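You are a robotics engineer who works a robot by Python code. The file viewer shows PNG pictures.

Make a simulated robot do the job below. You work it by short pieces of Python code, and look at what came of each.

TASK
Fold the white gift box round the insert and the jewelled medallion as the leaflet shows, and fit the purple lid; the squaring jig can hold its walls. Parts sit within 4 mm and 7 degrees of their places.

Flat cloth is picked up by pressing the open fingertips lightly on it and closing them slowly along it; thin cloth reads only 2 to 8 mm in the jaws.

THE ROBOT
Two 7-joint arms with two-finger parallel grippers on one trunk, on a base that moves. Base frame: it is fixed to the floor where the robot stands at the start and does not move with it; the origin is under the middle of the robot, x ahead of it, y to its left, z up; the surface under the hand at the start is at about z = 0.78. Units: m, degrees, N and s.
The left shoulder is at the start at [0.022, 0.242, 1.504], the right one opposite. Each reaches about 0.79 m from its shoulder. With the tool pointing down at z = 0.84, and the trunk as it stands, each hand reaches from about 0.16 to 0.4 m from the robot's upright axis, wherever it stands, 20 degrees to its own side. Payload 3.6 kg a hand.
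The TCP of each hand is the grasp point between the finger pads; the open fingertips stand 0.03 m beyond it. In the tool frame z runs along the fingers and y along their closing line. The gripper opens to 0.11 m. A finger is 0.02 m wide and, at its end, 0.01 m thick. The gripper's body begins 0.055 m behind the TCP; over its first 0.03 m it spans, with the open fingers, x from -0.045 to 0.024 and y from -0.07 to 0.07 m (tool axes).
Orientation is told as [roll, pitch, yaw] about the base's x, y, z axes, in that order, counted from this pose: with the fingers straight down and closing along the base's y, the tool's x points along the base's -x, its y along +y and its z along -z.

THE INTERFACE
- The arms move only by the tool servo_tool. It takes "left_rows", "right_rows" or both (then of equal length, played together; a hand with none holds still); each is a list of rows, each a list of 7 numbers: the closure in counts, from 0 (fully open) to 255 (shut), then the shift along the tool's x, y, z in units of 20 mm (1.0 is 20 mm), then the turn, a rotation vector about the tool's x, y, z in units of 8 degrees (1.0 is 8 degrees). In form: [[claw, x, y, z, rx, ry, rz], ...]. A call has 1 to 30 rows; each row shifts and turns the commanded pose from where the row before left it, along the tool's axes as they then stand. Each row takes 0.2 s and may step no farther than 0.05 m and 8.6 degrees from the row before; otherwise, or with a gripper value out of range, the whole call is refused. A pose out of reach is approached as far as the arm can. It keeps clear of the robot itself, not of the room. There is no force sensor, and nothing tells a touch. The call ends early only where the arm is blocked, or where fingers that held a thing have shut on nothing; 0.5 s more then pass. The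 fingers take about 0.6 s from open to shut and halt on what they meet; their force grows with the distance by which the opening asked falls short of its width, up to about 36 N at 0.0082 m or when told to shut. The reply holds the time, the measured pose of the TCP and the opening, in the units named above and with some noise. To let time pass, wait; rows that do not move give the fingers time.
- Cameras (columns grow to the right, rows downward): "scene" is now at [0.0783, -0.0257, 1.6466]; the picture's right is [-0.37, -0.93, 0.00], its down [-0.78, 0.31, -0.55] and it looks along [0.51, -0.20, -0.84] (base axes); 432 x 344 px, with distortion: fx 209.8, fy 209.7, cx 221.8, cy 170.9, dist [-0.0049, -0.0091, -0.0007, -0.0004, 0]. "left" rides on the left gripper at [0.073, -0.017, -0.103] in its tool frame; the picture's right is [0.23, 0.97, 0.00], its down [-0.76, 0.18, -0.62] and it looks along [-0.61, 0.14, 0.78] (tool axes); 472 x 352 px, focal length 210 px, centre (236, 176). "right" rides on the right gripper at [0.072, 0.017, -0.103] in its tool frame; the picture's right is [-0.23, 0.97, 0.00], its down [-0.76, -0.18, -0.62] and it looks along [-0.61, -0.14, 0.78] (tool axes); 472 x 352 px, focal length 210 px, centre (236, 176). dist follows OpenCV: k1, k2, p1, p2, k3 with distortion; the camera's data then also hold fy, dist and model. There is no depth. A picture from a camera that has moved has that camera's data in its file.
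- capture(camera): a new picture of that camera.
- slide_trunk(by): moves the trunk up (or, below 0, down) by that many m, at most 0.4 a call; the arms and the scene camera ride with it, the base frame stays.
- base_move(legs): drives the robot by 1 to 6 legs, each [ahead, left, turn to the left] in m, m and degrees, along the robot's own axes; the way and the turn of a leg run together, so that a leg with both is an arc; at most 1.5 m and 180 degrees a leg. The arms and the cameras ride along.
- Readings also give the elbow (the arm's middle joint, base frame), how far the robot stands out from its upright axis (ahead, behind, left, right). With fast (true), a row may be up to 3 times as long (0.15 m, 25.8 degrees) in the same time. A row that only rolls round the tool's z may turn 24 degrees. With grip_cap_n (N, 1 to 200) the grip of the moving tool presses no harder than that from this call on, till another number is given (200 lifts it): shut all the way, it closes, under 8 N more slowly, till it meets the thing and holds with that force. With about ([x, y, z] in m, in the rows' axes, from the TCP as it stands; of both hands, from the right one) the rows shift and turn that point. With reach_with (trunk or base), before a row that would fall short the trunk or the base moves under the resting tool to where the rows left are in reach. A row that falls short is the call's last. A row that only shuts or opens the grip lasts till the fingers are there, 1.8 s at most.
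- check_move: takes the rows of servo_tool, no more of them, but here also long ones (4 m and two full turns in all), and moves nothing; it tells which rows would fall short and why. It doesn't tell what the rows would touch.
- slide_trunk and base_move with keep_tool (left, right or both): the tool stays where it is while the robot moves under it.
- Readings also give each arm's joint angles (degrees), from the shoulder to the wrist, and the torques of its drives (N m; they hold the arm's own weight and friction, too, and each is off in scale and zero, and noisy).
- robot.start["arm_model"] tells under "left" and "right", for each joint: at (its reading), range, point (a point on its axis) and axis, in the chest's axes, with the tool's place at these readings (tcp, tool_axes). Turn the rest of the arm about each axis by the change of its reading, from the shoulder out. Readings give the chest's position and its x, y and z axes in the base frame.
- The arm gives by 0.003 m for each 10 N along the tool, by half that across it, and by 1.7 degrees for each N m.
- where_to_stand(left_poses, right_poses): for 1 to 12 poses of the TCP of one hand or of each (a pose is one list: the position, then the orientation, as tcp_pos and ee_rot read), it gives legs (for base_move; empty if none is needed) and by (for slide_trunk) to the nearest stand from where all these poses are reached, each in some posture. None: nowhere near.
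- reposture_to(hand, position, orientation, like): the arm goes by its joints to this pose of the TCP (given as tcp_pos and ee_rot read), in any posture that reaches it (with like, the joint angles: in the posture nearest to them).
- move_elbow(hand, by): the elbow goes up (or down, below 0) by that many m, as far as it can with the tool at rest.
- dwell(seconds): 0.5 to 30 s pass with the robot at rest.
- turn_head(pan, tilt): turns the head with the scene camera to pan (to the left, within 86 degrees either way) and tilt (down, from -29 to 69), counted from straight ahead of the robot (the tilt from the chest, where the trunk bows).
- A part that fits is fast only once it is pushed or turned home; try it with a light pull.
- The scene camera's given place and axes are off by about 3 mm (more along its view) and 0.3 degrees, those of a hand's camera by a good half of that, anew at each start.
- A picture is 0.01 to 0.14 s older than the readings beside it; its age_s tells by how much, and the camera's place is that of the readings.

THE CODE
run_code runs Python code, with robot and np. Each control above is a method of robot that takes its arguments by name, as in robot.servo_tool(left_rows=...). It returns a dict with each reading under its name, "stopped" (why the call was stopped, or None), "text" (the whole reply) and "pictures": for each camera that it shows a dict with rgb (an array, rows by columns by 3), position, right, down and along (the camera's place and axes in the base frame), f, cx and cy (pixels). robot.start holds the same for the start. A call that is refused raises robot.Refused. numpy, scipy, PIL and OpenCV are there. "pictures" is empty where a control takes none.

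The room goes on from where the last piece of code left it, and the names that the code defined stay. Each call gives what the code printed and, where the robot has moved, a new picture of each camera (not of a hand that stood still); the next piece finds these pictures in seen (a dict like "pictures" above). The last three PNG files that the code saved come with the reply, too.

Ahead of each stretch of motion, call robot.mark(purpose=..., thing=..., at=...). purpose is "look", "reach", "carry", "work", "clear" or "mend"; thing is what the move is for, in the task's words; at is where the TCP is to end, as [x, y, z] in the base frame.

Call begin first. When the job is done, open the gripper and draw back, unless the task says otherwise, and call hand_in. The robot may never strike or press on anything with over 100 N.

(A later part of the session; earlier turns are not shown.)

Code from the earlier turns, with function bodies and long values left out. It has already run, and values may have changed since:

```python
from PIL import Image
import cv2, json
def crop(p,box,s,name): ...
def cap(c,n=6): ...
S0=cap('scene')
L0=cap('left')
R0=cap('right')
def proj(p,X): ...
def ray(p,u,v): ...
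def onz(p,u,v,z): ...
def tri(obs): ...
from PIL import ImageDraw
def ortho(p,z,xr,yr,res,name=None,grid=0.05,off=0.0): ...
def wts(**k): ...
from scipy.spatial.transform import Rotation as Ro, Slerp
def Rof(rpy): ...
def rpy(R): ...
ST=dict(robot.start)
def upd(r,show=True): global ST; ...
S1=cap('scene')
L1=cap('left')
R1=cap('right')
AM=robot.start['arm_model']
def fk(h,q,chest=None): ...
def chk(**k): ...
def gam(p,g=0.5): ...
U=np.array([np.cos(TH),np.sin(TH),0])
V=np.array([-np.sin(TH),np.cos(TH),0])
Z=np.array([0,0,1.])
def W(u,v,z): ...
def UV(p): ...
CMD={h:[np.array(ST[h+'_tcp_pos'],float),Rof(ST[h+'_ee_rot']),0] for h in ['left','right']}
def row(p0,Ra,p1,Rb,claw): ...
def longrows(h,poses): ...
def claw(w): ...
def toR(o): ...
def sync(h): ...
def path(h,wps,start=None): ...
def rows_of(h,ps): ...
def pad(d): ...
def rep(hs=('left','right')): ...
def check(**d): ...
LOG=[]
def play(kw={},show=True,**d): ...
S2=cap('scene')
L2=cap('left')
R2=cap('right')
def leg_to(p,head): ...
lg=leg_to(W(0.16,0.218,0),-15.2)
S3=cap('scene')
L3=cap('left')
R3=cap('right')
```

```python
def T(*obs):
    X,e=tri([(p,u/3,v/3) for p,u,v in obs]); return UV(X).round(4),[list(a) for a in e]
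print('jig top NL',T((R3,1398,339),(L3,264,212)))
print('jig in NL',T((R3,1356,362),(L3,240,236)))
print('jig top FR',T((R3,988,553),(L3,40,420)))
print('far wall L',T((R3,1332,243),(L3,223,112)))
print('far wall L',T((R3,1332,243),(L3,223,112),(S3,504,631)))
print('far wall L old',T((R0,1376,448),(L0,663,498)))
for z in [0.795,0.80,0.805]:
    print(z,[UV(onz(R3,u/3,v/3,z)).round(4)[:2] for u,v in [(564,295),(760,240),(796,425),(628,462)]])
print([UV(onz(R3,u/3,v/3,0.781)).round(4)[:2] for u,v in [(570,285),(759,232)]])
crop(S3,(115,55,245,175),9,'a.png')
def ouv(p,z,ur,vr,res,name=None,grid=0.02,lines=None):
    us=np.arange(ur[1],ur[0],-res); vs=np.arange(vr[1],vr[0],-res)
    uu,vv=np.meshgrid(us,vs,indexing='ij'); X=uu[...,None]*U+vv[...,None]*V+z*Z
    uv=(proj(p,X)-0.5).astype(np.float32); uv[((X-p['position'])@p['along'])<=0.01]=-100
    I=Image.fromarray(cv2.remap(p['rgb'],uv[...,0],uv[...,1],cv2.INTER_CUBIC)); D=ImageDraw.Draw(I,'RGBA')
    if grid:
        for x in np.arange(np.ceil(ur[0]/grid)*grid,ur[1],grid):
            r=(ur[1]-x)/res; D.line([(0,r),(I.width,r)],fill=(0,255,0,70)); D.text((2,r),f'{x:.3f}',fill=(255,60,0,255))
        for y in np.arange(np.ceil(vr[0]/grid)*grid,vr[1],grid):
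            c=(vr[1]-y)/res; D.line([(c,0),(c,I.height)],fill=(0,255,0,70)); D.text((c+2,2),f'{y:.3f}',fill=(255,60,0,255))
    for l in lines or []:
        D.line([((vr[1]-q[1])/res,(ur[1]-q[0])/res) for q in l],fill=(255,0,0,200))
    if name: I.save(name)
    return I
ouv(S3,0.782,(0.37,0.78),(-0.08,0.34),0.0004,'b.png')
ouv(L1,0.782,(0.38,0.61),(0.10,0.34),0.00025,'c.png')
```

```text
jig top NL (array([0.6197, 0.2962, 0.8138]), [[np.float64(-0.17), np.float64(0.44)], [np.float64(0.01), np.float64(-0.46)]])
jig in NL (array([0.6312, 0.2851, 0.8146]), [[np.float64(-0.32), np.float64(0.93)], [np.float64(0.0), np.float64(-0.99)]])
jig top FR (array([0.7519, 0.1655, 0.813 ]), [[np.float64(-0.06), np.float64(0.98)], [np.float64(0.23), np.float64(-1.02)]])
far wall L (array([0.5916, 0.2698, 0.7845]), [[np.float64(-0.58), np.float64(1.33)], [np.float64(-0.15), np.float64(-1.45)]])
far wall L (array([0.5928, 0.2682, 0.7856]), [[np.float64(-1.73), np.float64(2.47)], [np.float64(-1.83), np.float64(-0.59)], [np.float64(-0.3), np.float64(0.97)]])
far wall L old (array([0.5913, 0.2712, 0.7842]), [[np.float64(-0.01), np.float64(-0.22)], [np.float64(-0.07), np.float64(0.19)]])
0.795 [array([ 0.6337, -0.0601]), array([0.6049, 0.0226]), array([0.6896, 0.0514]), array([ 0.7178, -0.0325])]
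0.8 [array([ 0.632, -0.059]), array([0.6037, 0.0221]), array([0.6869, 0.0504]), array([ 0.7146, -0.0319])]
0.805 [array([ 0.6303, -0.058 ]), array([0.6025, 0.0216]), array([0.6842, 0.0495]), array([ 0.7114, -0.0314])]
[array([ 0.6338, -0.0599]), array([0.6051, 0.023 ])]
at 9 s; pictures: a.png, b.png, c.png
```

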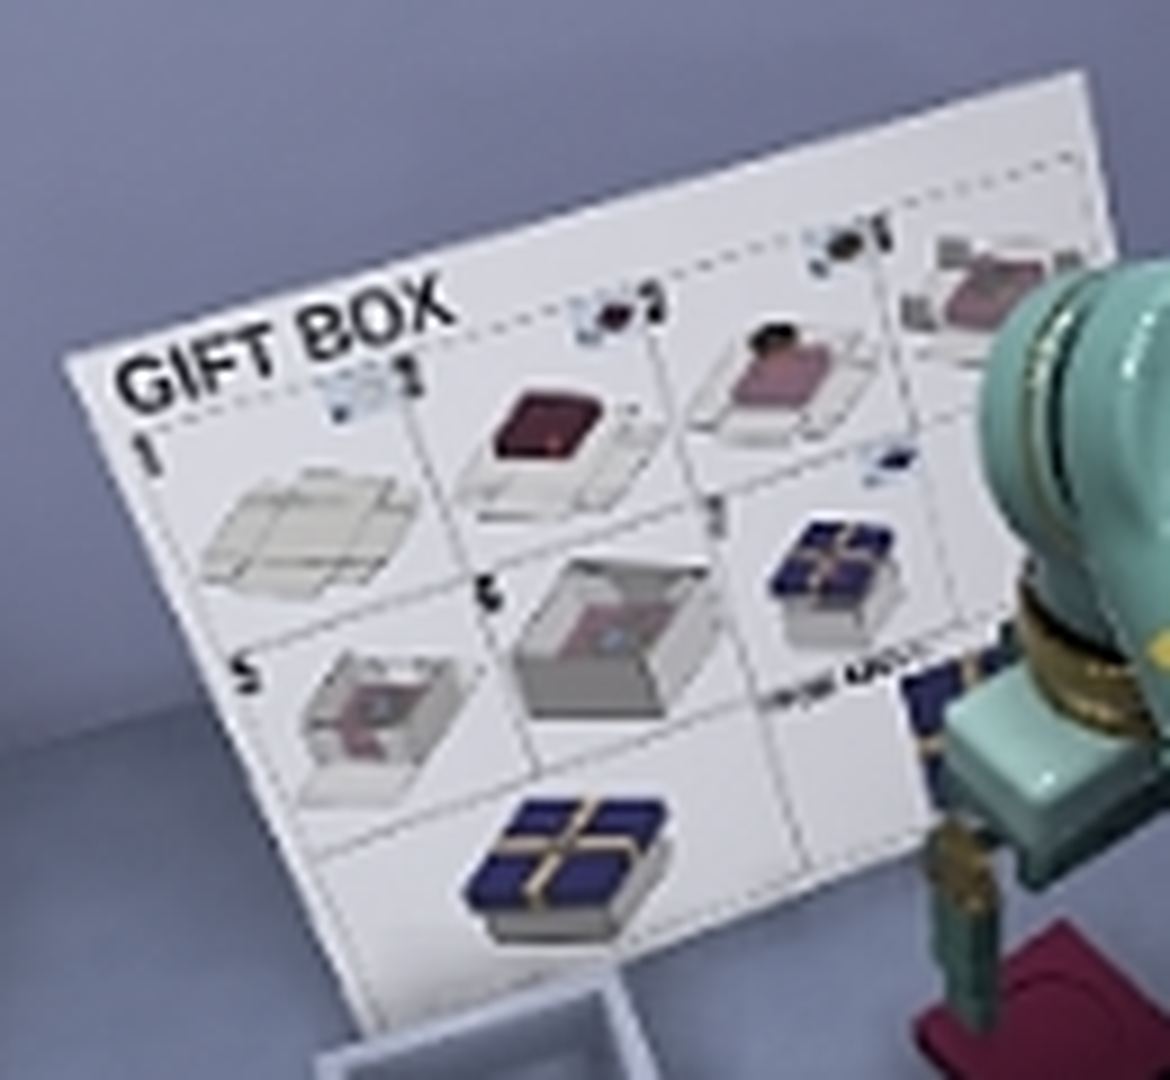

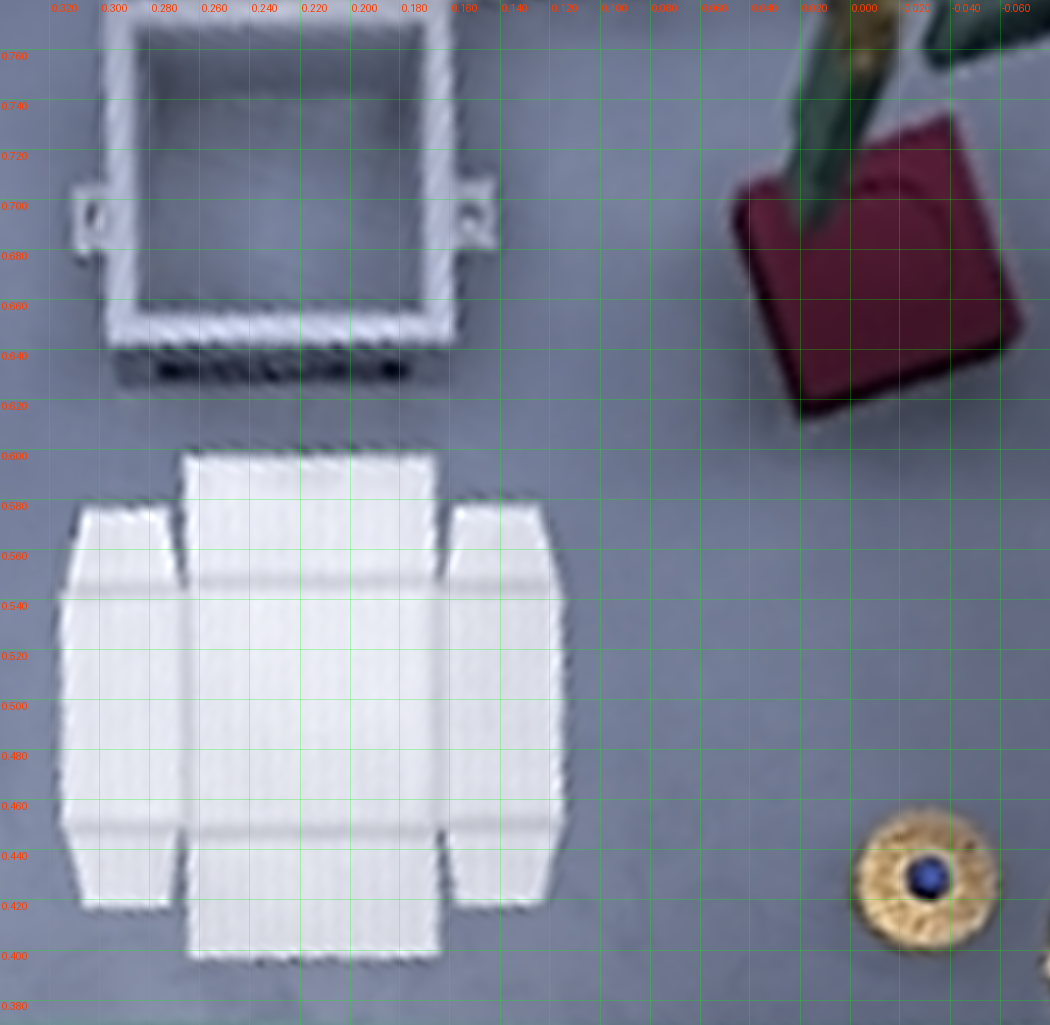

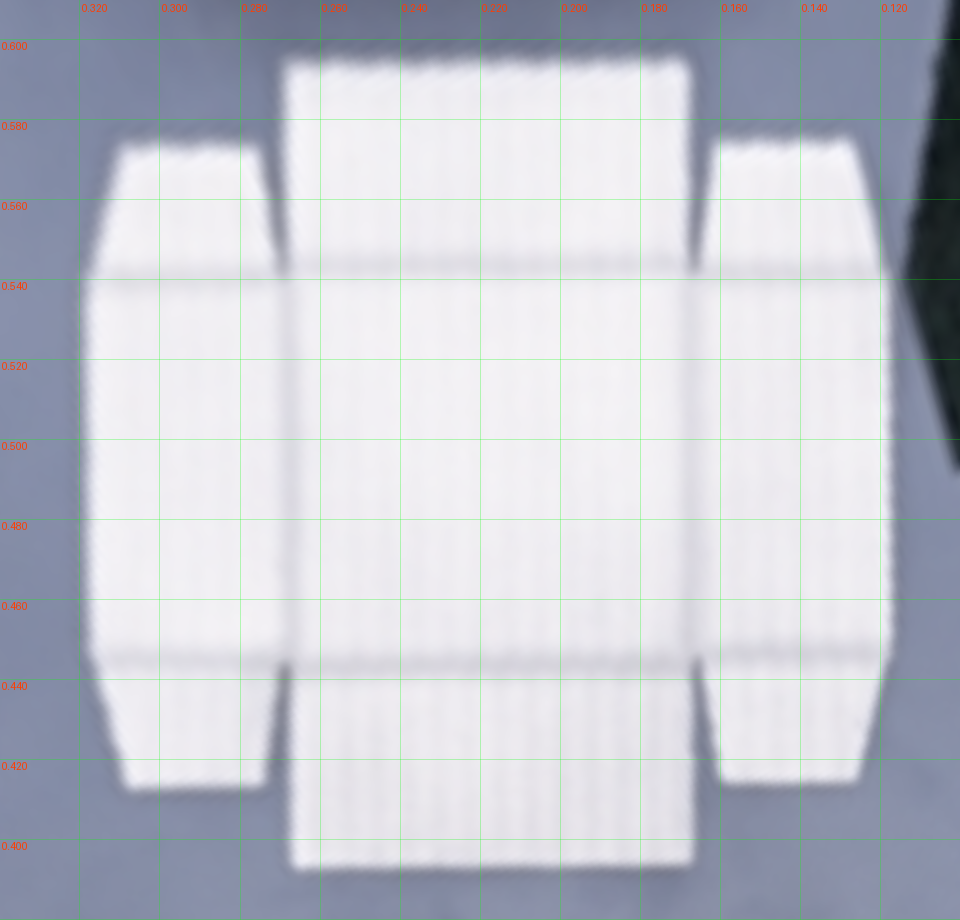

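```python
from scipy.optimize import least_squares
from scipy.ndimage import map_coordinates, gaussian_filter1d
np.set_printoptions(suppress=True,linewidth=170,precision=4)
VIEWS={'S0':S0,'S1':S1,'S2':S2,'S3':S3,'L0':L0,'L1':L1,'L2':L2,'L3':L3,'R0':R0,'R1':R1,'R2':R2,'R3':R3}
def corr(p,c):
    q=dict(p); A=np.stack([p['right'],p['down'],p['along']],1); u_,s_,vt=np.linalg.svd(A); A=u_@vt
    q['position']=p['position']+A@c[:3]; A=A@Ro.from_rotvec(c[3:6]).as_matrix()
    q['right'],q['down'],q['along']=A.T; return q
def place(pts,u,v,a):
    pts=np.asarray(pts,float); c,s=np.cos(np.radians(a)),np.sin(np.radians(a))
    return (u+c*pts[...,0]-s*pts[...,1])[...,None]*U+(v+s*pts[...,0]+c*pts[...,1])[...,None]*V+pts[...,2:3]*Z
def sq(h,z): 
    c=[(h,-h,z),(h,h,z),(-h,h,z),(-h,-h,z)]; return [(c[i],c[(i+1)%4]) for i in range(4)]
def circ(r,z,n=24):
    c=[(r*np.cos(t),r*np.sin(t),z) for t in np.arange(n+1)*2*np.pi/n]; return list(zip(c[:-1],c[1:]))
def segs(m):
    z=m['bz']; e=m['be']; s=m['bs']; t=m['bt']
    b=[((e,-.045,z),(e,.045,z)),((-e,.045,z),(-e,-.045,z)),((.043,s,z),(-.043,s,z)),((-.043,-s,z),(.043,-s,z)),
       ((t,.062,z),(t,.088,z)),((t,-.088,z),(t,-.062,z)),((-t,.088,z),(-t,.062,z)),((-t,-.062,z),(-t,-.088,z))]
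    return {'blank':place(b,m['bu'],m['bv'],m['ba']),
     'jo':place(sq(m['jo'],m['jz']),m['ju'],m['jv'],m['ja']),
     'ji':place([x[::-1] for x in sq(m['ji'],m['jz'])],m['ju'],m['jv'],m['ja']),
     'ins':place(sq(m['ih'],m['iz']),m['iu'],m['iv'],m['ia']),
     'med':place(circ(m['mr'],m['mz']),m['mu'],m['mv'],0)}
def chan(p,k):
    im=p['rgb'].astype(float)
    if k=='ins': return im[...,0]-im[...,1]
    if k=='med': return im[...,0]
    return im.mean(2)
def edges(p,sg,ch,rng=3.0,minc=12,sp=3.0,endm=0.1,occl=True):
    out=[]; H,Wd=ch.shape; im=p['rgb'].astype(float)
    g=((im[...,1]>im[...,0]+4)&(im[...,1]>im[...,2]-9)&((im.mean(2)<80)|(im[...,1]>im[...,2]))).astype(np.uint8); g=cv2.dilate(g,np.ones((5,5),np.uint8))
    ts=np.arange(-rng-2,rng+2.01,0.25)
    for i,(A,B) in enumerate(sg):
        if min((A-p['position'])@p['along'],(B-p['position'])@p['along'])<0.02: continue
        a,b=proj(p,A),proj(p,B); L=np.linalg.norm(b-a); d=(b-a)/L; n=np.array([-d[1],d[0]]); k=max(1,min(int(L/sp),14))
        for s in (endm+(1-2*endm)*(np.arange(k)+.5)/k):
            c=proj(p,A+(B-A)*s); xy=c+ts[:,None]*n
            if xy.min()<2 or xy[:,0].max()>Wd-2 or xy[:,1].max()>H-2: continue
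            if occl and g[xy[:,1].astype(int),xy[:,0].astype(int)].any(): continue
            pr=map_coordinates(ch,[xy[:,1]-.5,xy[:,0]-.5],order=1); gr=-gaussian_filter1d(pr,2.5,order=1,mode='nearest')*4
            j=8+np.argmax(gr[8:-8])
            if gr[j]<minc/2 or j==8 or j==len(ts)-9: continue
            o=0.5*(gr[j-1]-gr[j+1])/(gr[j-1]-2*gr[j]+gr[j+1]); out.append((i,*(c+(ts[j]+o*.25)*n)))
    return np.array(out).reshape(-1,3)
def eres(p,sg,E):
    i=E[:,0].astype(int); a=proj(p,sg[i,0]); b=proj(p,sg[i,1]); d=b-a; d/=np.linalg.norm(d,axis=1)[:,None]
    return (E[:,1]-a[:,0])*-d[:,1]+(E[:,2]-a[:,1])*d[:,0]
M=dict(bu=.494,bv=.218,ba=.3,bz=.782,be=.1,bs=.1,bt=.08,ju=.686,jv=.231,ja=0.3,jz=.8135,jo=.0655,ji=.054,iu=.6615,iv=-.0046,ia=19,iz=.797,ih=.044,mu=.422,mv=-.026,mr=.028,mz=.786)
CC={k:np.zeros(6) for k in 'SLR'}; BI={k:0. for k in 'SLR'}
def bundle(views,it=3,which=None):
    global M
    keys=list(M); vn=list(views); PV=np.zeros((len(vn),6))
    for _ in range(it):
        sg=segs(M); obs=[]
        for j,n in enumerate(vn):
            p=corr(views[n],CC[n[0]]+PV[j])
            for k in sg:
                if which and n in which and k not in which[n]: continue
                E=edges(p,sg[k],chan(p,k),rng=2.5 if _ else 3.5,minc=12 if k[0]=='j' else 25)
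                if len(E): obs.append((j,k,E))
        sig={'S':np.r_[.003,.003,.005,[np.radians(.3)]*3],'L':np.r_[.0018,.0018,.003,[np.radians(.18)]*3]}; sig['R']=sig['L']; sv=np.r_[[.0003]*3,[np.radians(.04)]*3]
        def un(x):
            m=dict(zip(keys,x)); o=len(keys); cc={k:x[o+6*i:o+6*i+6]*sig[k] for i,k in enumerate('SLR')}; bi=dict(zip('SLR',x[o+18:o+21])); return m,cc,bi,x[o+21:].reshape(-1,6)*sv
        def f(x,det=False):
            m,cc,bi,pv=un(x); sg=segs(m); ps=[corr(views[n],cc[n[0]]+pv[j]) for j,n in enumerate(vn)]
            r=[(eres(ps[j],sg[k],E)-bi[vn[j][0]]*(k in('blank','med'))) for j,k,E in obs]
            if det: return r
            return np.concatenate([a/(0.5 if o[1]!='med' else 1.0) for a,o in zip(r,obs)]+[x[len(keys):]])
        x0=np.r_[[M[k] for k in keys],np.concatenate([CC[k]/sig[k] for k in 'SLR']),[BI[k] for k in 'SLR'],(PV/sv).ravel()]
        s=least_squares(f,x0,loss='soft_l1',f_scale=1.5,x_scale='jac',max_nfev=15); M,cc,bi,PV=un(s.x); CC.update(cc); BI.update(bi)
    print({k:round(float(v),4) for k,v in M.items()})
    for k in 'SLR': print(k,(CC[k][:3]*1000).round(1),np.degrees(CC[k][3:]).round(2),round(BI[k],2))
    print([(vn[j],k,len(E),round(float(np.sqrt((r**2).mean())),2)) for (j,k,E),r in zip(obs,f(s.x,True))])
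    return PV
PV=bundle(VIEWS); print((PV[:,:3]*1000).round(1))
```

```text
{'bu': 0.4926, 'bv': 0.2173, 'ba': 0.3606, 'bz': 0.783, 'be': 0.0994, 'bs': 0.0995, 'bt': 0.0791, 'ju': 0.6867, 'jv': 0.2286, 'ja': 0.3835, 'jz': 0.8138, 'jo': 0.066, 'ji': 0.055, 'iu': 0.6617, 'iv': -0.005, 'ia': 18.7564, 'iz': 0.7966, 'ih': 0.0444, 'mu': 0.4225, 'mv': -0.0267, 'mr': 0.0271, 'mz': 0.7886}
S [ 0.6  1.4 -1.8] [-0.21 -0.06  0.01] 0.11
L [-1.8  0.  -0.9] [0.08 0.06 0.05] 0.35
R [0.9 0.6 1.8] [-0.05 -0.11 -0.15] 0.42
[('S0', 'blank', 19, 0.12), ('S0', 'jo', 18, 0.15), ('S0', 'ji', 19, 0.16), ('S0', 'ins', 21, 0.17), ('S0', 'med', 24, 0.27), ('S1', 'blank', 21, 0.13), ('S1', 'jo', 20, 0.47), ('S1', 'ji', 26, 0.19), ('S1', 'ins', 22, 0.23), ('S1', 'med', 24, 0.2), ('S2', 'blank', 35, 0.09), ('S2', 'jo', 29, 0.47), ('S2', 'ji', 29, 0.15), ('S2', 'ins', 17, 0.33), ('S2', 'med', 23, 0.18), ('S3', 'blank', 41, 0.1), ('S3', 'jo', 41, 0.19), ('S3', 'ji', 35, 0.09), ('S3', 'ins', 18, 0.4), ('S3', 'med', 23, 0.16), ('L0', 'blank', 62, 0.09), ('L0', 'jo', 31, 0.16), ('L0', 'ji', 29, 0.15), ('L0', 'ins', 24, 0.3), ('L0', 'med', 24, 0.2), ('L1', 'blank', 67, 0.08), ('L1', 'jo', 7, 0.09), ('L1', 'ins', 13, 0.15), ('L1', 'med', 33, 0.15), ('L2', 'blank', 65, 0.09), ('L3', 'blank', 20, 0.09), ('L3', 'jo', 33, 0.43), ('L3', 'ji', 45, 0.13), ('R0', 'blank', 37, 0.1), ('R0', 'jo', 24, 0.17), ('R0', 'ji', 19, 0.4), ('R0', 'ins', 11, 0.19), ('R0', 'med', 18, 0.16), ('R1', 'blank', 27, 0.08), ('R1', 'jo', 7, 0.2), ('R1', 'ji', 8, 0.35), ('R1', 'med', 30, 0.25), ('R2', 'blank', 20, 0.07), ('R2', 'ins', 19, 0.21), ('R2', 'med', 31, 0.17), ('R3', 'blank', 22, 0.13), ('R3', 'jo', 28, 0.09), ('R3', 'ji', 27, 0.19), ('R3', 'ins', 39, 0.26)]
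[[ 0.   0.  -0. ]
 [-0.   0.  -0. ]
 [-0.   0.  -0. ]
 [ 0.  -0.   0. ]
 [-0.3 -0.  -0.2]
 [ 0.4 -0.   0.1]
 [-0.2  0.5  0. ]
 [ 0.2 -0.3  0. ]
 [-0.1 -0.  -0.1]
 [ 0.  -0.1  0.2]
 [ 0.2  0.  -0.3]
 [-0.1  0.1  0.2]]
at 9 s; pictures: none, as the robot has not moved
```

```python
C={n:corr(p,CC[n[0]]) for n,p in VIEWS.items()}
def cc(c,n=6): return corr(cap(c,n),CC[c[0].upper()])
def zat(p,u,v,X):
    d=ray(p,u,v); t=((X-p['position'])[:2]@d[:2])/(d[:2]@d[:2]); return p['position'][2]+t*d[2]
print(zat(C['R3'],1060/3,293/3,place([-.066,-.066,0],M['ju'],M['jv'],M['ja'])),zat(C['L3'],300/3,200/3,place([-.066,.066,0],M['ju'],M['jv'],M['ja'])))
# table edge
def te(x): return np.array([[W(x[0]+x[1]*v1,v1,x[2]),W(x[0]+x[1]*v0,v0,x[2])] for v0,v1 in [(-.1,.1),(.1,.3),(.3,.5),(.5,.7)]])
x=np.array([.3535,0,.781])
for it in range(3):
    ob=[(n,edges(C[n],te(x),chan(C[n],'b'),rng=4)) for n in ['S0','S1','S2','L0','L1','L2','R2']]; ob=[o for o in ob if len(o[1])]
    s=least_squares(lambda x:np.concatenate([eres(C[n],te(x),E)-BI[n[0]] for n,E in ob]),x,loss='soft_l1',f_scale=.3); x=s.x
print(x,[(n,len(E),(eres(C[n],te(x),E)-BI[n[0]]).mean().round(2)) for n,E in ob])
def overlay(p,polys,box,s,name,g=1.0):
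    im=Image.fromarray(gam(p,g)['rgb']).crop(box); im=im.resize((int(im.width*s),int(im.height*s)),Image.LANCZOS); D=ImageDraw.Draw(im,'RGBA')
    for l in polys:
        uv=(proj(p,np.array(l))-box[:2])*s; D.line([tuple(a) for a in uv],fill=(255,40,0,200),width=1)
    if name: im.save(name)
    return im
def fingers(p,R,w):
    out=[]
    for s in (1,-1):
        y=s*w/2; y2=s*(w/2+.01)
        out.append([p+R@np.array(a) for a in [(.01,y,-.02),(.01,y,.03),(-.01,y,.03),(-.01,y,-.02)]]); out.append([p+R@np.array(a) for a in [(.01,y,.03),(.01,y2,.03),(.01,y2,0.01)]])
    return out
s0=robot.start
overlay(C['L0'],fingers(np.array(s0['left_tcp_pos']),Rof(s0['left_ee_rot']),.11),(100,95,360,215),5,'a.png',.6)
overlay(C['R0'],fingers(np.array(s0['right_tcp_pos']),Rof(s0['right_ee_rot']),.11),(110,95,370,215),5,'b.png',.6)
a=overlay(C['R2'],[],(280,0,350,80),9,None,.7); b=overlay(C['L1'],[],(45,0,110,62),11,None,.7)
I=Image.new('RGB',(a.width+b.width,a.height)); I.paste(a,(0,0)); I.paste(b,(a.width,0)); I.save('c.png')
```

```text
0.7825839350390086 0.7845131695840291
[ 0.3555 -0.0081  0.7792] [('S0', 43, np.float64(-0.05)), ('S1', 43, np.float64(-0.07)), ('S2', 53, np.float64(-0.07)), ('L0', 45, np.float64(0.12)), ('L1', 45, np.float64(-0.37)), ('L2', 36, np.float64(0.42)), ('R2', 1, np.float64(-0.11))]
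at 9 s; pictures: a.png, b.png, c.png
```

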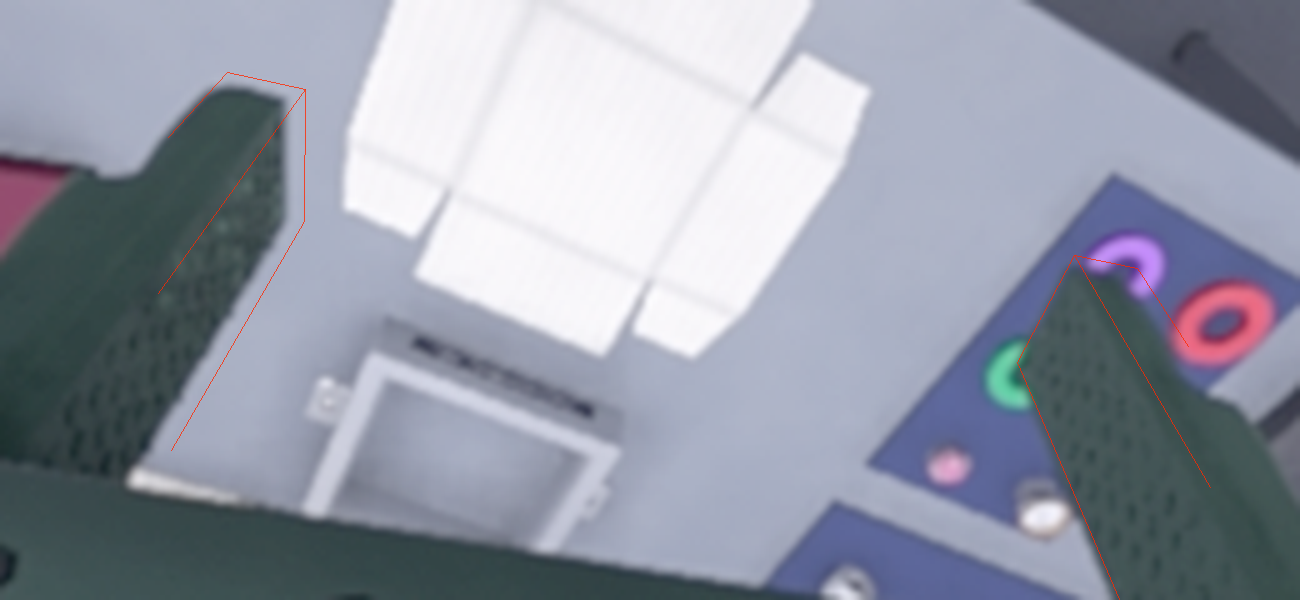

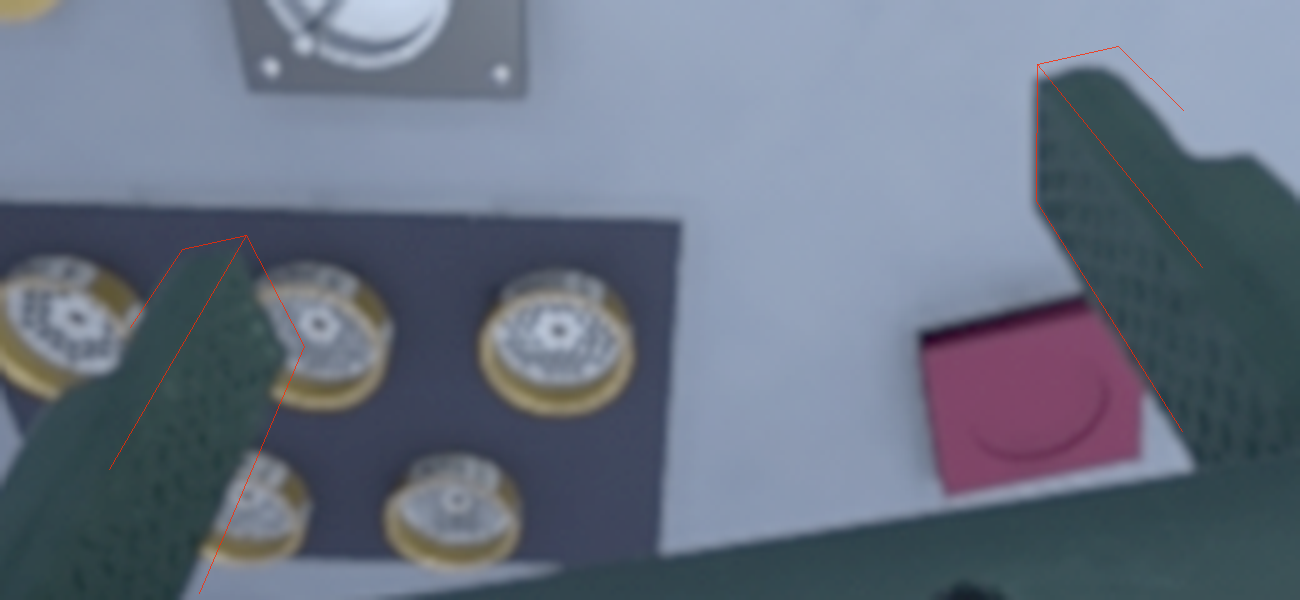

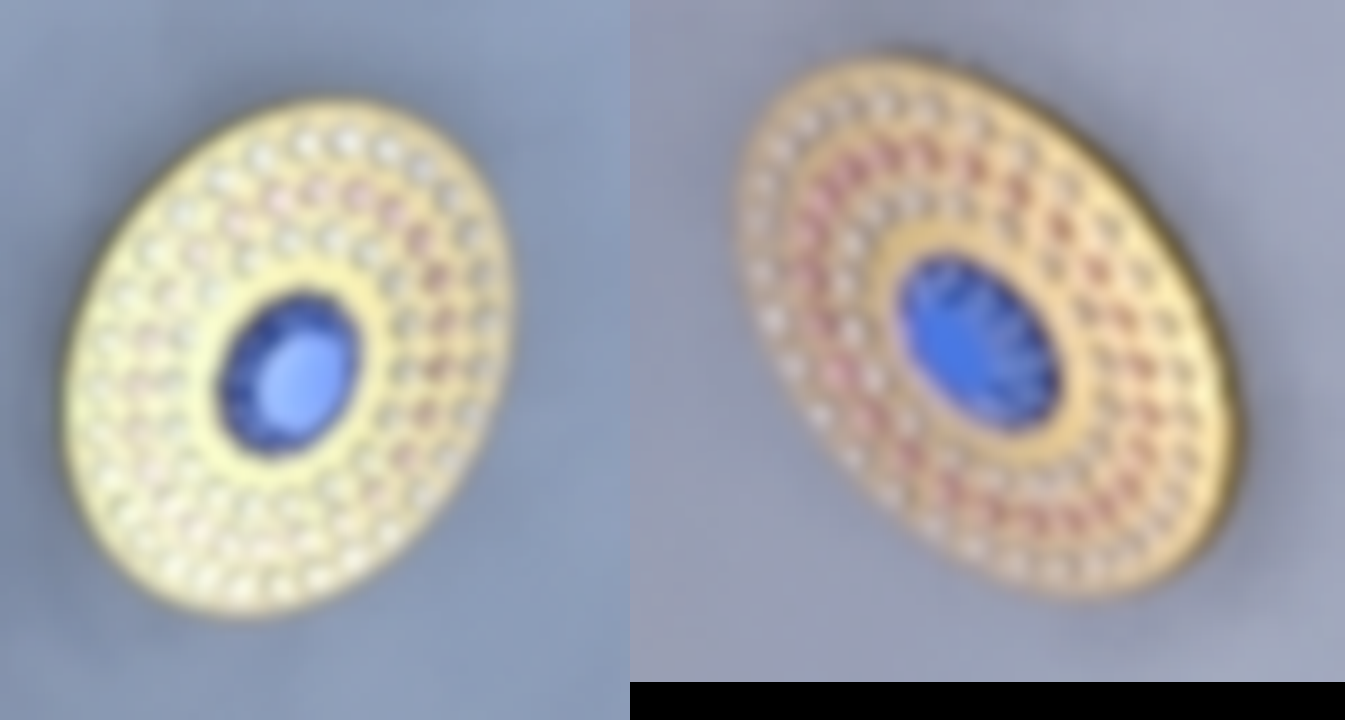

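```python
def toolcam(p,tp,R):
    q=dict(p); q['position']=R.T@(p['position']-tp)
    for k in ['right','down','along']: q[k]=R.T@p[k]
    return q
r=robot.capture(camera='right'); print(r['text'][:400])
TC={}
for h in ['left','right']:
    qs=[]
    for i in range(12):
        r=robot.capture(camera=h)
        tp=np.array(r.get(h+'_tcp_pos',ST[h+'_tcp_pos'])); qs.append(toolcam(r['pictures'][h],tp,Rof(r.get(h+'_ee_rot',ST[h+'_ee_rot']))))
    q=dict(qs[0])
    for k in ['position','right','down','along']: q[k]=np.mean([a[k] for a in qs],0)
    TC[h[0].upper()]=q; print(q['position'],np.std([a['position'] for a in qs],0),q['along'])
    print(toolcam(s0['pictures'][h],np.array(s0[h+'_tcp_pos']),Rof(s0[h+'_ee_rot']))['position'])
def fsegs(xf,yf,zf):
    a=[((xf*.8,yf,zf),(-xf*.8,yf,zf)),((-xf,yf,zf-.002),(-xf,yf,zf-.035)),((xf,yf+.005,zf),(xf,yf+.001,zf))]
    b=[((q[0],-q[1],q[2]),(p[0],-p[1],p[2])) for p,q in a]
    return np.array(a+b)
for n in ['L0','L3','R3','R2']:
    p=dict(TC[n[0]]); p['rgb']=VIEWS[n]['rgb']
    for sgn in (1,-1):
        sg=fsegs(.0095,.056,.029); E=edges(p,sg,sgn*chan(p,'b'),rng=4,occl=False,minc=20); 
        if len(E): r_=eres(p,sg,E); print(n,sgn,[(i,int((E[:,0]==i).sum()),float(np.median(r_[E[:,0]==i]).round(2))) for i in range(6) if (E[:,0]==i).any()])
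```

```text
taken
[ 0.0723 -0.019  -0.1031] [0. 0. 0.] [-0.6075  0.1402  0.7819]
[ 0.0727 -0.0174 -0.1033]
[ 0.0726  0.0163 -0.1044] [0. 0. 0.] [-0.6063 -0.141   0.7826]
[ 0.0717  0.0154 -0.1034]
L0 -1 [(0, 5, 2.63), (1, 5, 3.65), (2, 1, -1.27), (3, 6, -1.69), (4, 10, -0.88), (5, 2, -2.07)]
L3 1 [(2, 1, 2.24)]
L3 -1 [(0, 1, 2.31), (1, 7, 3.35), (2, 1, -1.35), (3, 6, -1.7), (4, 10, -0.88), (5, 2, -2.0)]
R3 -1 [(0, 6, 0.36), (1, 10, -0.13), (2, 2, 1.47), (3, 6, -1.83), (4, 10, -2.1), (5, 1, 0.91)]
R2 -1 [(0, 6, 0.31), (1, 10, -0.25), (2, 2, 1.39), (3, 3, 2.16), (4, 9, 0.75)]
at 9 s; pictures: none, as the robot has not moved
```

```python
for k,s in (('L',-1),('R',1)):
    al=np.array([-0.606,-s*0.1421,0.7827]); al/=np.linalg.norm(al); rt=np.cross(Z,-al); rt/=np.linalg.norm(rt); dn=np.cross(al,rt)
    TC[k].update(position=np.array([.0725,s*.017,-.1033]),along=al,right=rt,down=dn); print(rt,dn)
def tool_from(p,k):
    "tool pose from the raw camera pose"
    A=np.stack([p['right'],p['down'],p['along']],1); B=np.stack([TC[k][a] for a in ['right','down','along']],1); u_,s_,vt=np.linalg.svd(A@B.T); R=u_@vt
    return p['position']-R@TC[k]['position'],R
for n in VIEWS:
    if n[0]!='S': t,R=tool_from(VIEWS[n],n[0]); print(n,t,rpy(R).round(2))
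FE={}
for n in ['L0','R3']:
    p=dict(TC[n[0]]); p['rgb']=VIEWS[n]['rgb']; sg=fsegs(.0095,.056,.029); E=edges(p,sg,-chan(p,'b'),rng=5,occl=False,minc=20); FE[n[0]]=E
    r_=eres(corr(p,CC[n[0]]),sg,E); print(n,[(i,int((E[:,0]==i).sum()),float(np.median(r_[E[:,0]==i]).round(2))) for i in range(6) if (E[:,0]==i).any()])
M.update(xf=.0095,yf=.056,zf=.029)
def bundle(views,it=2,which=None):
    global M
    keys=list(M); vn=list(views); PV=np.zeros((len(vn),6))
    for _ in range(it):
        sg=segs(M); obs=[]
        for j,n in enumerate(vn):
            p=corr(views[n],CC[n[0]]+PV[j])
            for k in sg:
                if which and n in which and k not in which[n]: continue
                E=edges(p,sg[k],chan(p,k),rng=2.5 if _ else 3.5,minc=12 if k[0]=='j' else 25)
                if len(E): obs.append((j,k,E))
        sig={'S':np.r_[.003,.003,.005,[np.radians(.3)]*3],'L':np.r_[.0018,.0018,.003,[np.radians(.18)]*3]}; sig['R']=sig['L']; sv=np.r_[[.0004]*3,[np.radians(.05)]*3]
        def un(x):
            m=dict(zip(keys,x)); o=len(keys); cc={k:x[o+6*i:o+6*i+6]*sig[k] for i,k in enumerate('SLR')}; bi=dict(zip('SLR',x[o+18:o+21])); return m,cc,bi,x[o+21:].reshape(-1,6)*sv
        def f(x,det=False):
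            m,cc,bi,pv=un(x); sg=segs(m); ps=[corr(views[n],cc[n[0]]+pv[j]) for j,n in enumerate(vn)]
            r=[(eres(ps[j],sg[k],E)-bi[vn[j][0]]*(k in('blank','med'))) for j,k,E in obs]
            fr=[eres(corr(TC[k],cc[k]),fsegs(m['xf'],m['yf'],m['zf']),FE[k])+bi[k] for k in 'LR']
            if det: return r,fr
            return np.concatenate([a/(0.5 if o[1]!='med' else 1.0) for a,o in zip(r,obs)]+[a/.4 for a in fr]+[x[len(keys):],[(m['zf']-.03)/.002,(m['yf']-.055)/.001]])
        x0=np.r_[[M[k] for k in keys],np.concatenate([CC[k]/sig[k] for k in 'SLR']),[BI[k] for k in 'SLR'],(PV/sv).ravel()]
        s=least_squares(f,x0,loss='soft_l1',f_scale=1.5,x_scale='jac',max_nfev=15); M,cc,bi,PV=un(s.x); CC.update(cc); BI.update(bi)
    print({k:round(float(v),4) for k,v in M.items()})
    for k in 'SLR': print(k,(CC[k][:3]*1000).round(1),np.degrees(CC[k][3:]).round(2),round(BI[k],2))
    r,fr=f(s.x,True); print('rms',np.sqrt((np.concatenate(r)**2).mean()),[np.sqrt((a**2).mean()) for a in fr])
    return PV
PV=bundle(VIEWS)
```

```text
[ 0.2283  0.9736 -0.    ] [-0.762   0.1787 -0.6224]
[-0.2283  0.9736  0.    ] [-0.762  -0.1787 -0.6224]
L0 [0.4018 0.0895 1.1139] [ 0.07  0.06 -0.04]
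L1 [0.4016 0.0878 1.0341] [-0.09 -0.02 -0.08]
L2 [0.4308 0.2605 1.0003] [ 0.18 -0.02 -0.09]
L3 [0.6949 0.3091 0.9991] [ -0.06   0.01 -14.6 ]
R0 [ 0.3933 -0.3013  1.0498] [-0.01  0.01 -0.02]
R1 [ 0.393  -0.3015  0.9706] [ 0.02 -0.11  0.02]
R2 [ 0.4505 -0.2205  0.9709] [-0.19  0.14 16.91]
R3 [ 0.5917 -0.1588  0.9703] [-0.07  0.21  2.3 ]
L0 [(0, 3, 1.42), (1, 7, 2.45), (2, 1, -1.14), (3, 6, -1.13), (4, 10, -0.42), (5, 2, -1.33)]
R3 [(0, 6, 0.12), (1, 10, 0.11), (2, 2, 0.01), (3, 6, 0.45), (4, 10, 0.41), (5, 1, 0.04)]
{'bu': 0.4921, 'bv': 0.2179, 'ba': 0.424, 'bz': 0.7824, 'be': 0.0996, 'bs': 0.0997, 'bt': 0.0792, 'ju': 0.6866, 'jv': 0.2293, 'ja': 0.43, 'jz': 0.813, 'jo': 0.0662, 'ji': 0.0551, 'iu': 0.6616, 'iv': -0.0048, 'ia': 18.8076, 'iz': 0.7961, 'ih': 0.0444, 'mu': 0.4221, 'mv': -0.0265, 'mr': 0.0272, 'mz': 0.7879, 'xf': 0.0097, 'yf': 0.0555, 'zf': 0.0294}
S [ 0.4  2.  -2.9] [-0.21 -0.06 -0.03] 0.11
L [-0.5 -0.9 -1.1] [ 0.04  0.06 -0.03] 0.34
R [0.5 0.7 2.1] [ 0.03 -0.04 -0.17] 0.41
rms 0.20447181859553362 [np.float64(0.428242361398219), np.float64(0.11332728156450683)]
at 9 s; pictures: none, as the robot has not moved
```

```python
Y0=-15.2
def ori(yaw,tilt=0,tdir=0):
    "yaw in table frame; hand leans by tilt toward direction tdir (table frame)"
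    a=np.radians(tdir+Y0); ax=np.cross(Z,[np.cos(a),np.sin(a),0]); return Ro.from_rotvec(ax*np.radians(tilt)).as_matrix()@Rof([0,0,yaw+Y0])
def meas(h):
    p=robot.capture(camera=h)['pictures'][h]; return tool_from(p,h[0].upper())
for h in ['left','right']:
    t,R=meas(h); CMD[h][0]=(t+CMD[h][0])/2; CMD[h][1]=R
ia=M['ia']; ba=M['ba']; bu,bv=M['bu'],M['bv']
wp=[(W(M['iu'],M['iv'],.86),ori(ia),None),(W(M['iu'],M['iv'],.815),None,None),(W(M['iu'],M['iv'],.87),None,None),(W(bu,bv,.86),ori(ba),None),(W(bu,bv,.817),None,None),(W(bu,bv,.87),None,None),(W(M['mu'],M['mv'],.87),None,None),(W(M['mu'],M['mv'],.813),None,None)]
ok=check(right=path('right',wp)); print(ok)
if ok:
    robot.mark(purpose='reach',thing='insert',at=list(W(M['iu'],M['iv'],.815)))
    play(right=path('right',wp[:1]))
    R4=cap('right'); t,R=tool_from(R4,'R'); print(UV(t),rpy(R),rpy(CMD['right'][1]))
    overlay(corr(R4,CC['R']),list(segs(M)['ins']),(100,20,380,240),4,'a.png',.8)
```

```text
right hand would fall short: row 9, 10, 11 (row 9: the arm would meet the robot's body; short by 0.031 m and 2.0 degrees; another posture of the arm reaches the last pose; with reach_with the robot looks for a place from which the rows are in reach)
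False
at 9 s; pictures: scene
```

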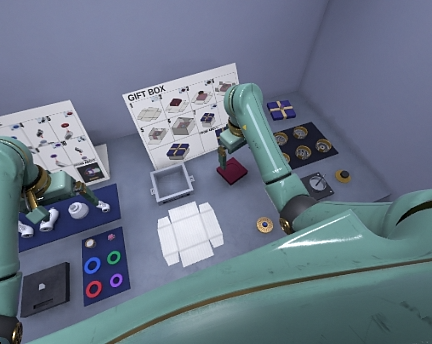

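```python
def short(h,poses):
    r=robot.check_move(**{h+'_rows':longrows(h,poses)}); t=r['text']
    return 'ok' if 'every row' in t else t.replace('; with reach_with the robot looks for a place from which the rows are in reach','').replace('hand would fall short','')
for y in [0,30,60,90]:
    print(y,short('right',[(W(M['iu'],M['iv'],.87),ori(ia+y)),(W(M['iu'],M['iv'],.815),ori(ia+y)),(W(M['iu'],M['iv'],.87),ori(ia+y)),(W(bu,bv,.86),ori(y)),(W(bu,bv,.815),ori(y))]))
    print(-y,short('left',[(W(bu,bv,.88),ori(-y)),(W(bu,bv,.815),ori(-y))]))
def ik(h,p,R,q0,chest=None,q2=None):
    rg=np.array(AM[h]['range'])
    def f(q):
        t,Rt,pts,ax=fk(h,q,chest)
        return np.r_[(t-p)*1000,np.degrees(Ro.from_matrix(Rt@R.T).as_rotvec())*3,(q-q0)*.002,[] if q2 is None else [(q[1]-q2)*.1]]
    s=least_squares(f,np.clip(q0,rg[:,0]+.1,rg[:,1]-.1),bounds=(rg[:,0],rg[:,1])); return s.x,np.abs(s.fun[:6]).max()
q0=np.array(ST['right_joint angles'])
for y in [0,90]:
  for q2 in [-20,-10,0,10]:
    q,e=ik('right',W(bu,bv,.83),ori(y),q0,q2=q2); print(y,q.round(0),round(e,1),UV(fk('right',q)[2][3]))
```

```text
0 right : row 4, 5 (row 4: the arm would meet the robot's body; short by 0.035 m and 2.0 degrees; another posture of the arm reaches the last pose)
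0 ok
30 ok
-30 ok
60 ok
-60 ok
90 ok
-90 ok
0 [  4. -20. -22.  80. 127. 109. 169.] 0.0 [0.2329 0.0925 1.0501]
0 [  6. -17. -26.  80. 131. 110. 172.] 0.0 [0.24   0.0777 1.0454]
0 [  6. -17. -26.  80. 131. 110. 172.] 0.1 [0.2401 0.0776 1.0454]
0 [  6. -17. -26.  80. 131. 110. 172.] 0.1 [0.2401 0.0775 1.0454]
90 [  4. -20. -22.  80. 127. 109.  79.] 0.0 [0.2329 0.0924 1.05  ]
90 [ 10. -10. -34.  80. 139. 112.  89.] 0.0 [0.2596 0.0464 1.0396]
90 [ 19.  -0. -51.  80. 156. 111. 105.] 0.0 [ 0.3036 -0.0006  1.0442]
90 [ 23.   3. -58.  80. 164. 109. 111.] 0.0 [ 0.3234 -0.0154  1.0512]
at 9 s; pictures: scene
```

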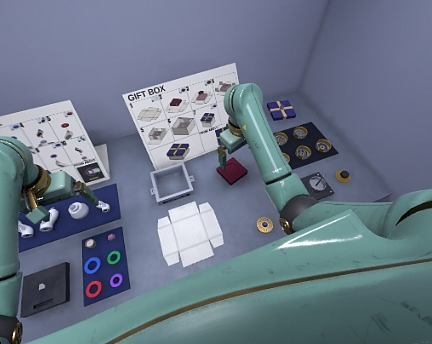

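```python
robot.mark(purpose='reach',thing='insert',at=list(W(M['iu'],M['iv'],.815)))
play(right=path('right',[(W(M['iu'],M['iv'],.845),ori(ia+90),None)]))
R4=cap('right'); t,R=tool_from(R4,'R'); print(UV(t),rpy(R),rpy(CMD['right'][1]))
overlay(corr(R4,CC['R']),list(segs(M)['ins']),(100,20,380,240),4,'a.png',.8)
```

```text
right uvz [ 0.6617 -0.0053  0.8455] err mm [ 0.2 -0.5  0.5] rot [0.3, -0.1, 93.6] w 0.11 q [31.3, -3.1, 2.6, 58.3, 142.7, 105.5, 37.9] elbow [ 0.377 -0.009  1.077]
t 12.0 chest [0.179 0.216 1.339] stopped None
[ 0.6613 -0.005   0.8451] [ 0.2446 -0.1895 93.6802] [ 0.      0.     93.6076]
at 12 s; pictures: scene, right, a.png
```

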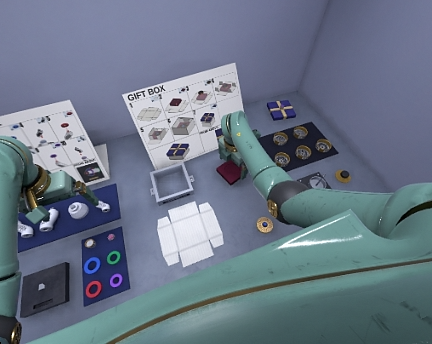

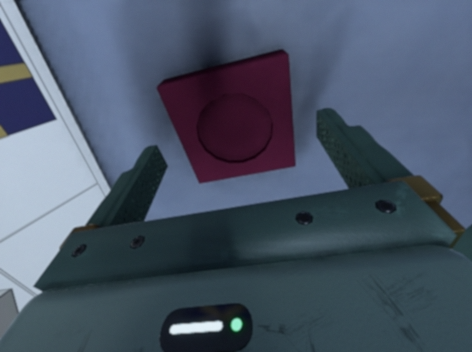

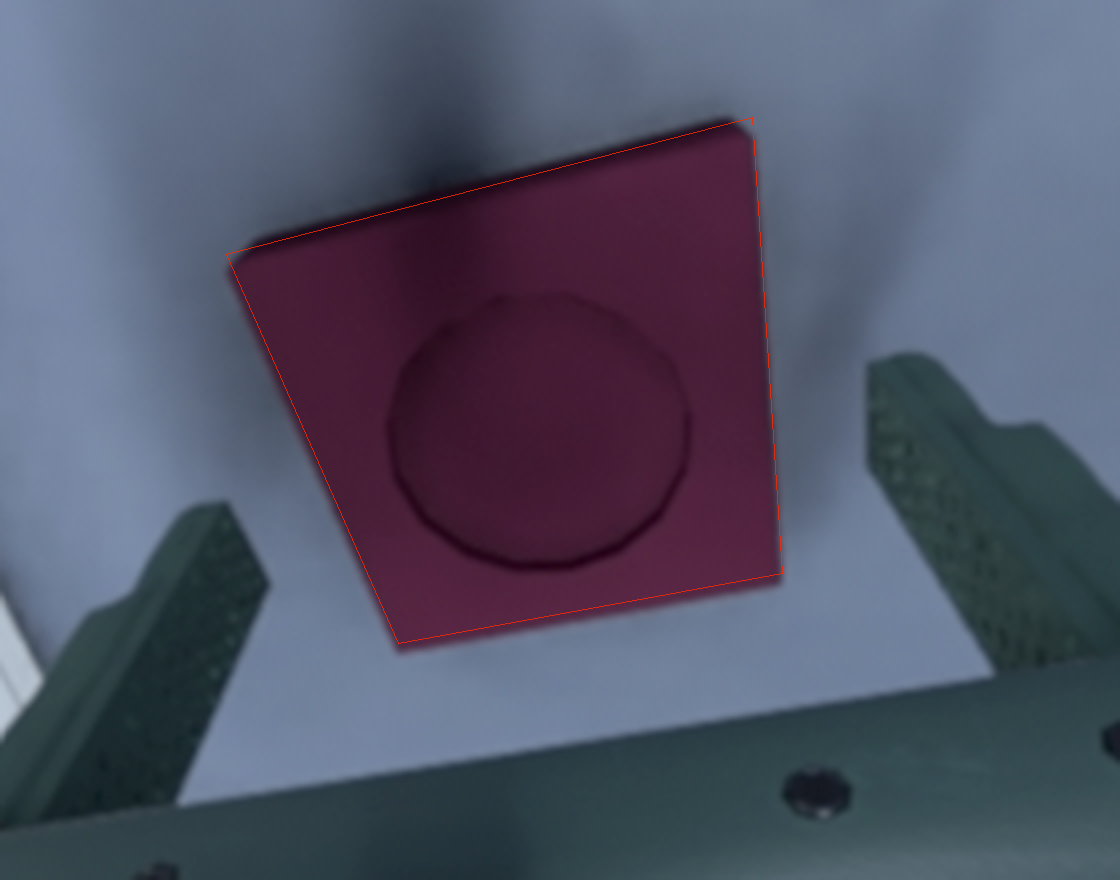

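```python
S4=cap('scene'); VIEWS['R4']=R4
_edges=edges
def edges(p,sg,ch,rng=3.0,**k):
    if p['rgb'] is R4['rgb']: rng+=2
    return _edges(p,sg,ch,rng,**k)
PV=bundle(VIEWS,it=3,which={'R4':['ins']}); print(PV[-1]*1000)
edges=_edges
overlay(corr(R4,CC['R']),list(segs(M)['ins'])+list(place(circ(.029,M['iz']),M['iu'],M['iv'],0)),(100,20,380,240),4,'a.png',.8)
crop(S4,(115,55,250,175),9,'b.png')
```

```text
{'bu': 0.4917, 'bv': 0.2178, 'ba': 0.442, 'bz': 0.7835, 'be': 0.0996, 'bs': 0.0996, 'bt': 0.0792, 'ju': 0.686, 'jv': 0.2294, 'ja': 0.4579, 'jz': 0.8144, 'jo': 0.0662, 'ji': 0.055, 'iu': 0.6611, 'iv': -0.0046, 'ia': 18.7568, 'iz': 0.7975, 'ih': 0.0444, 'mu': 0.4218, 'mv': -0.0265, 'mr': 0.0272, 'mz': 0.7889, 'xf': 0.0098, 'yf': 0.056, 'zf': 0.0298}
S [ 0.6  2.  -3.8] [-0.18 -0.08 -0.06] 0.11
L [-0.5 -1.1 -2.1] [-0.03  0.06 -0.05] 0.35
R [0.5 0.5 1.1] [-0.03 -0.01 -0.17] 0.42
rms 0.20521961248125667 [np.float64(0.4198662395799915), np.float64(0.11586075190862297)]
[ 0.3142 -1.1048 -0.062   0.5173  0.248   0.0086]
at 12 s; pictures: a.png, b.png
```

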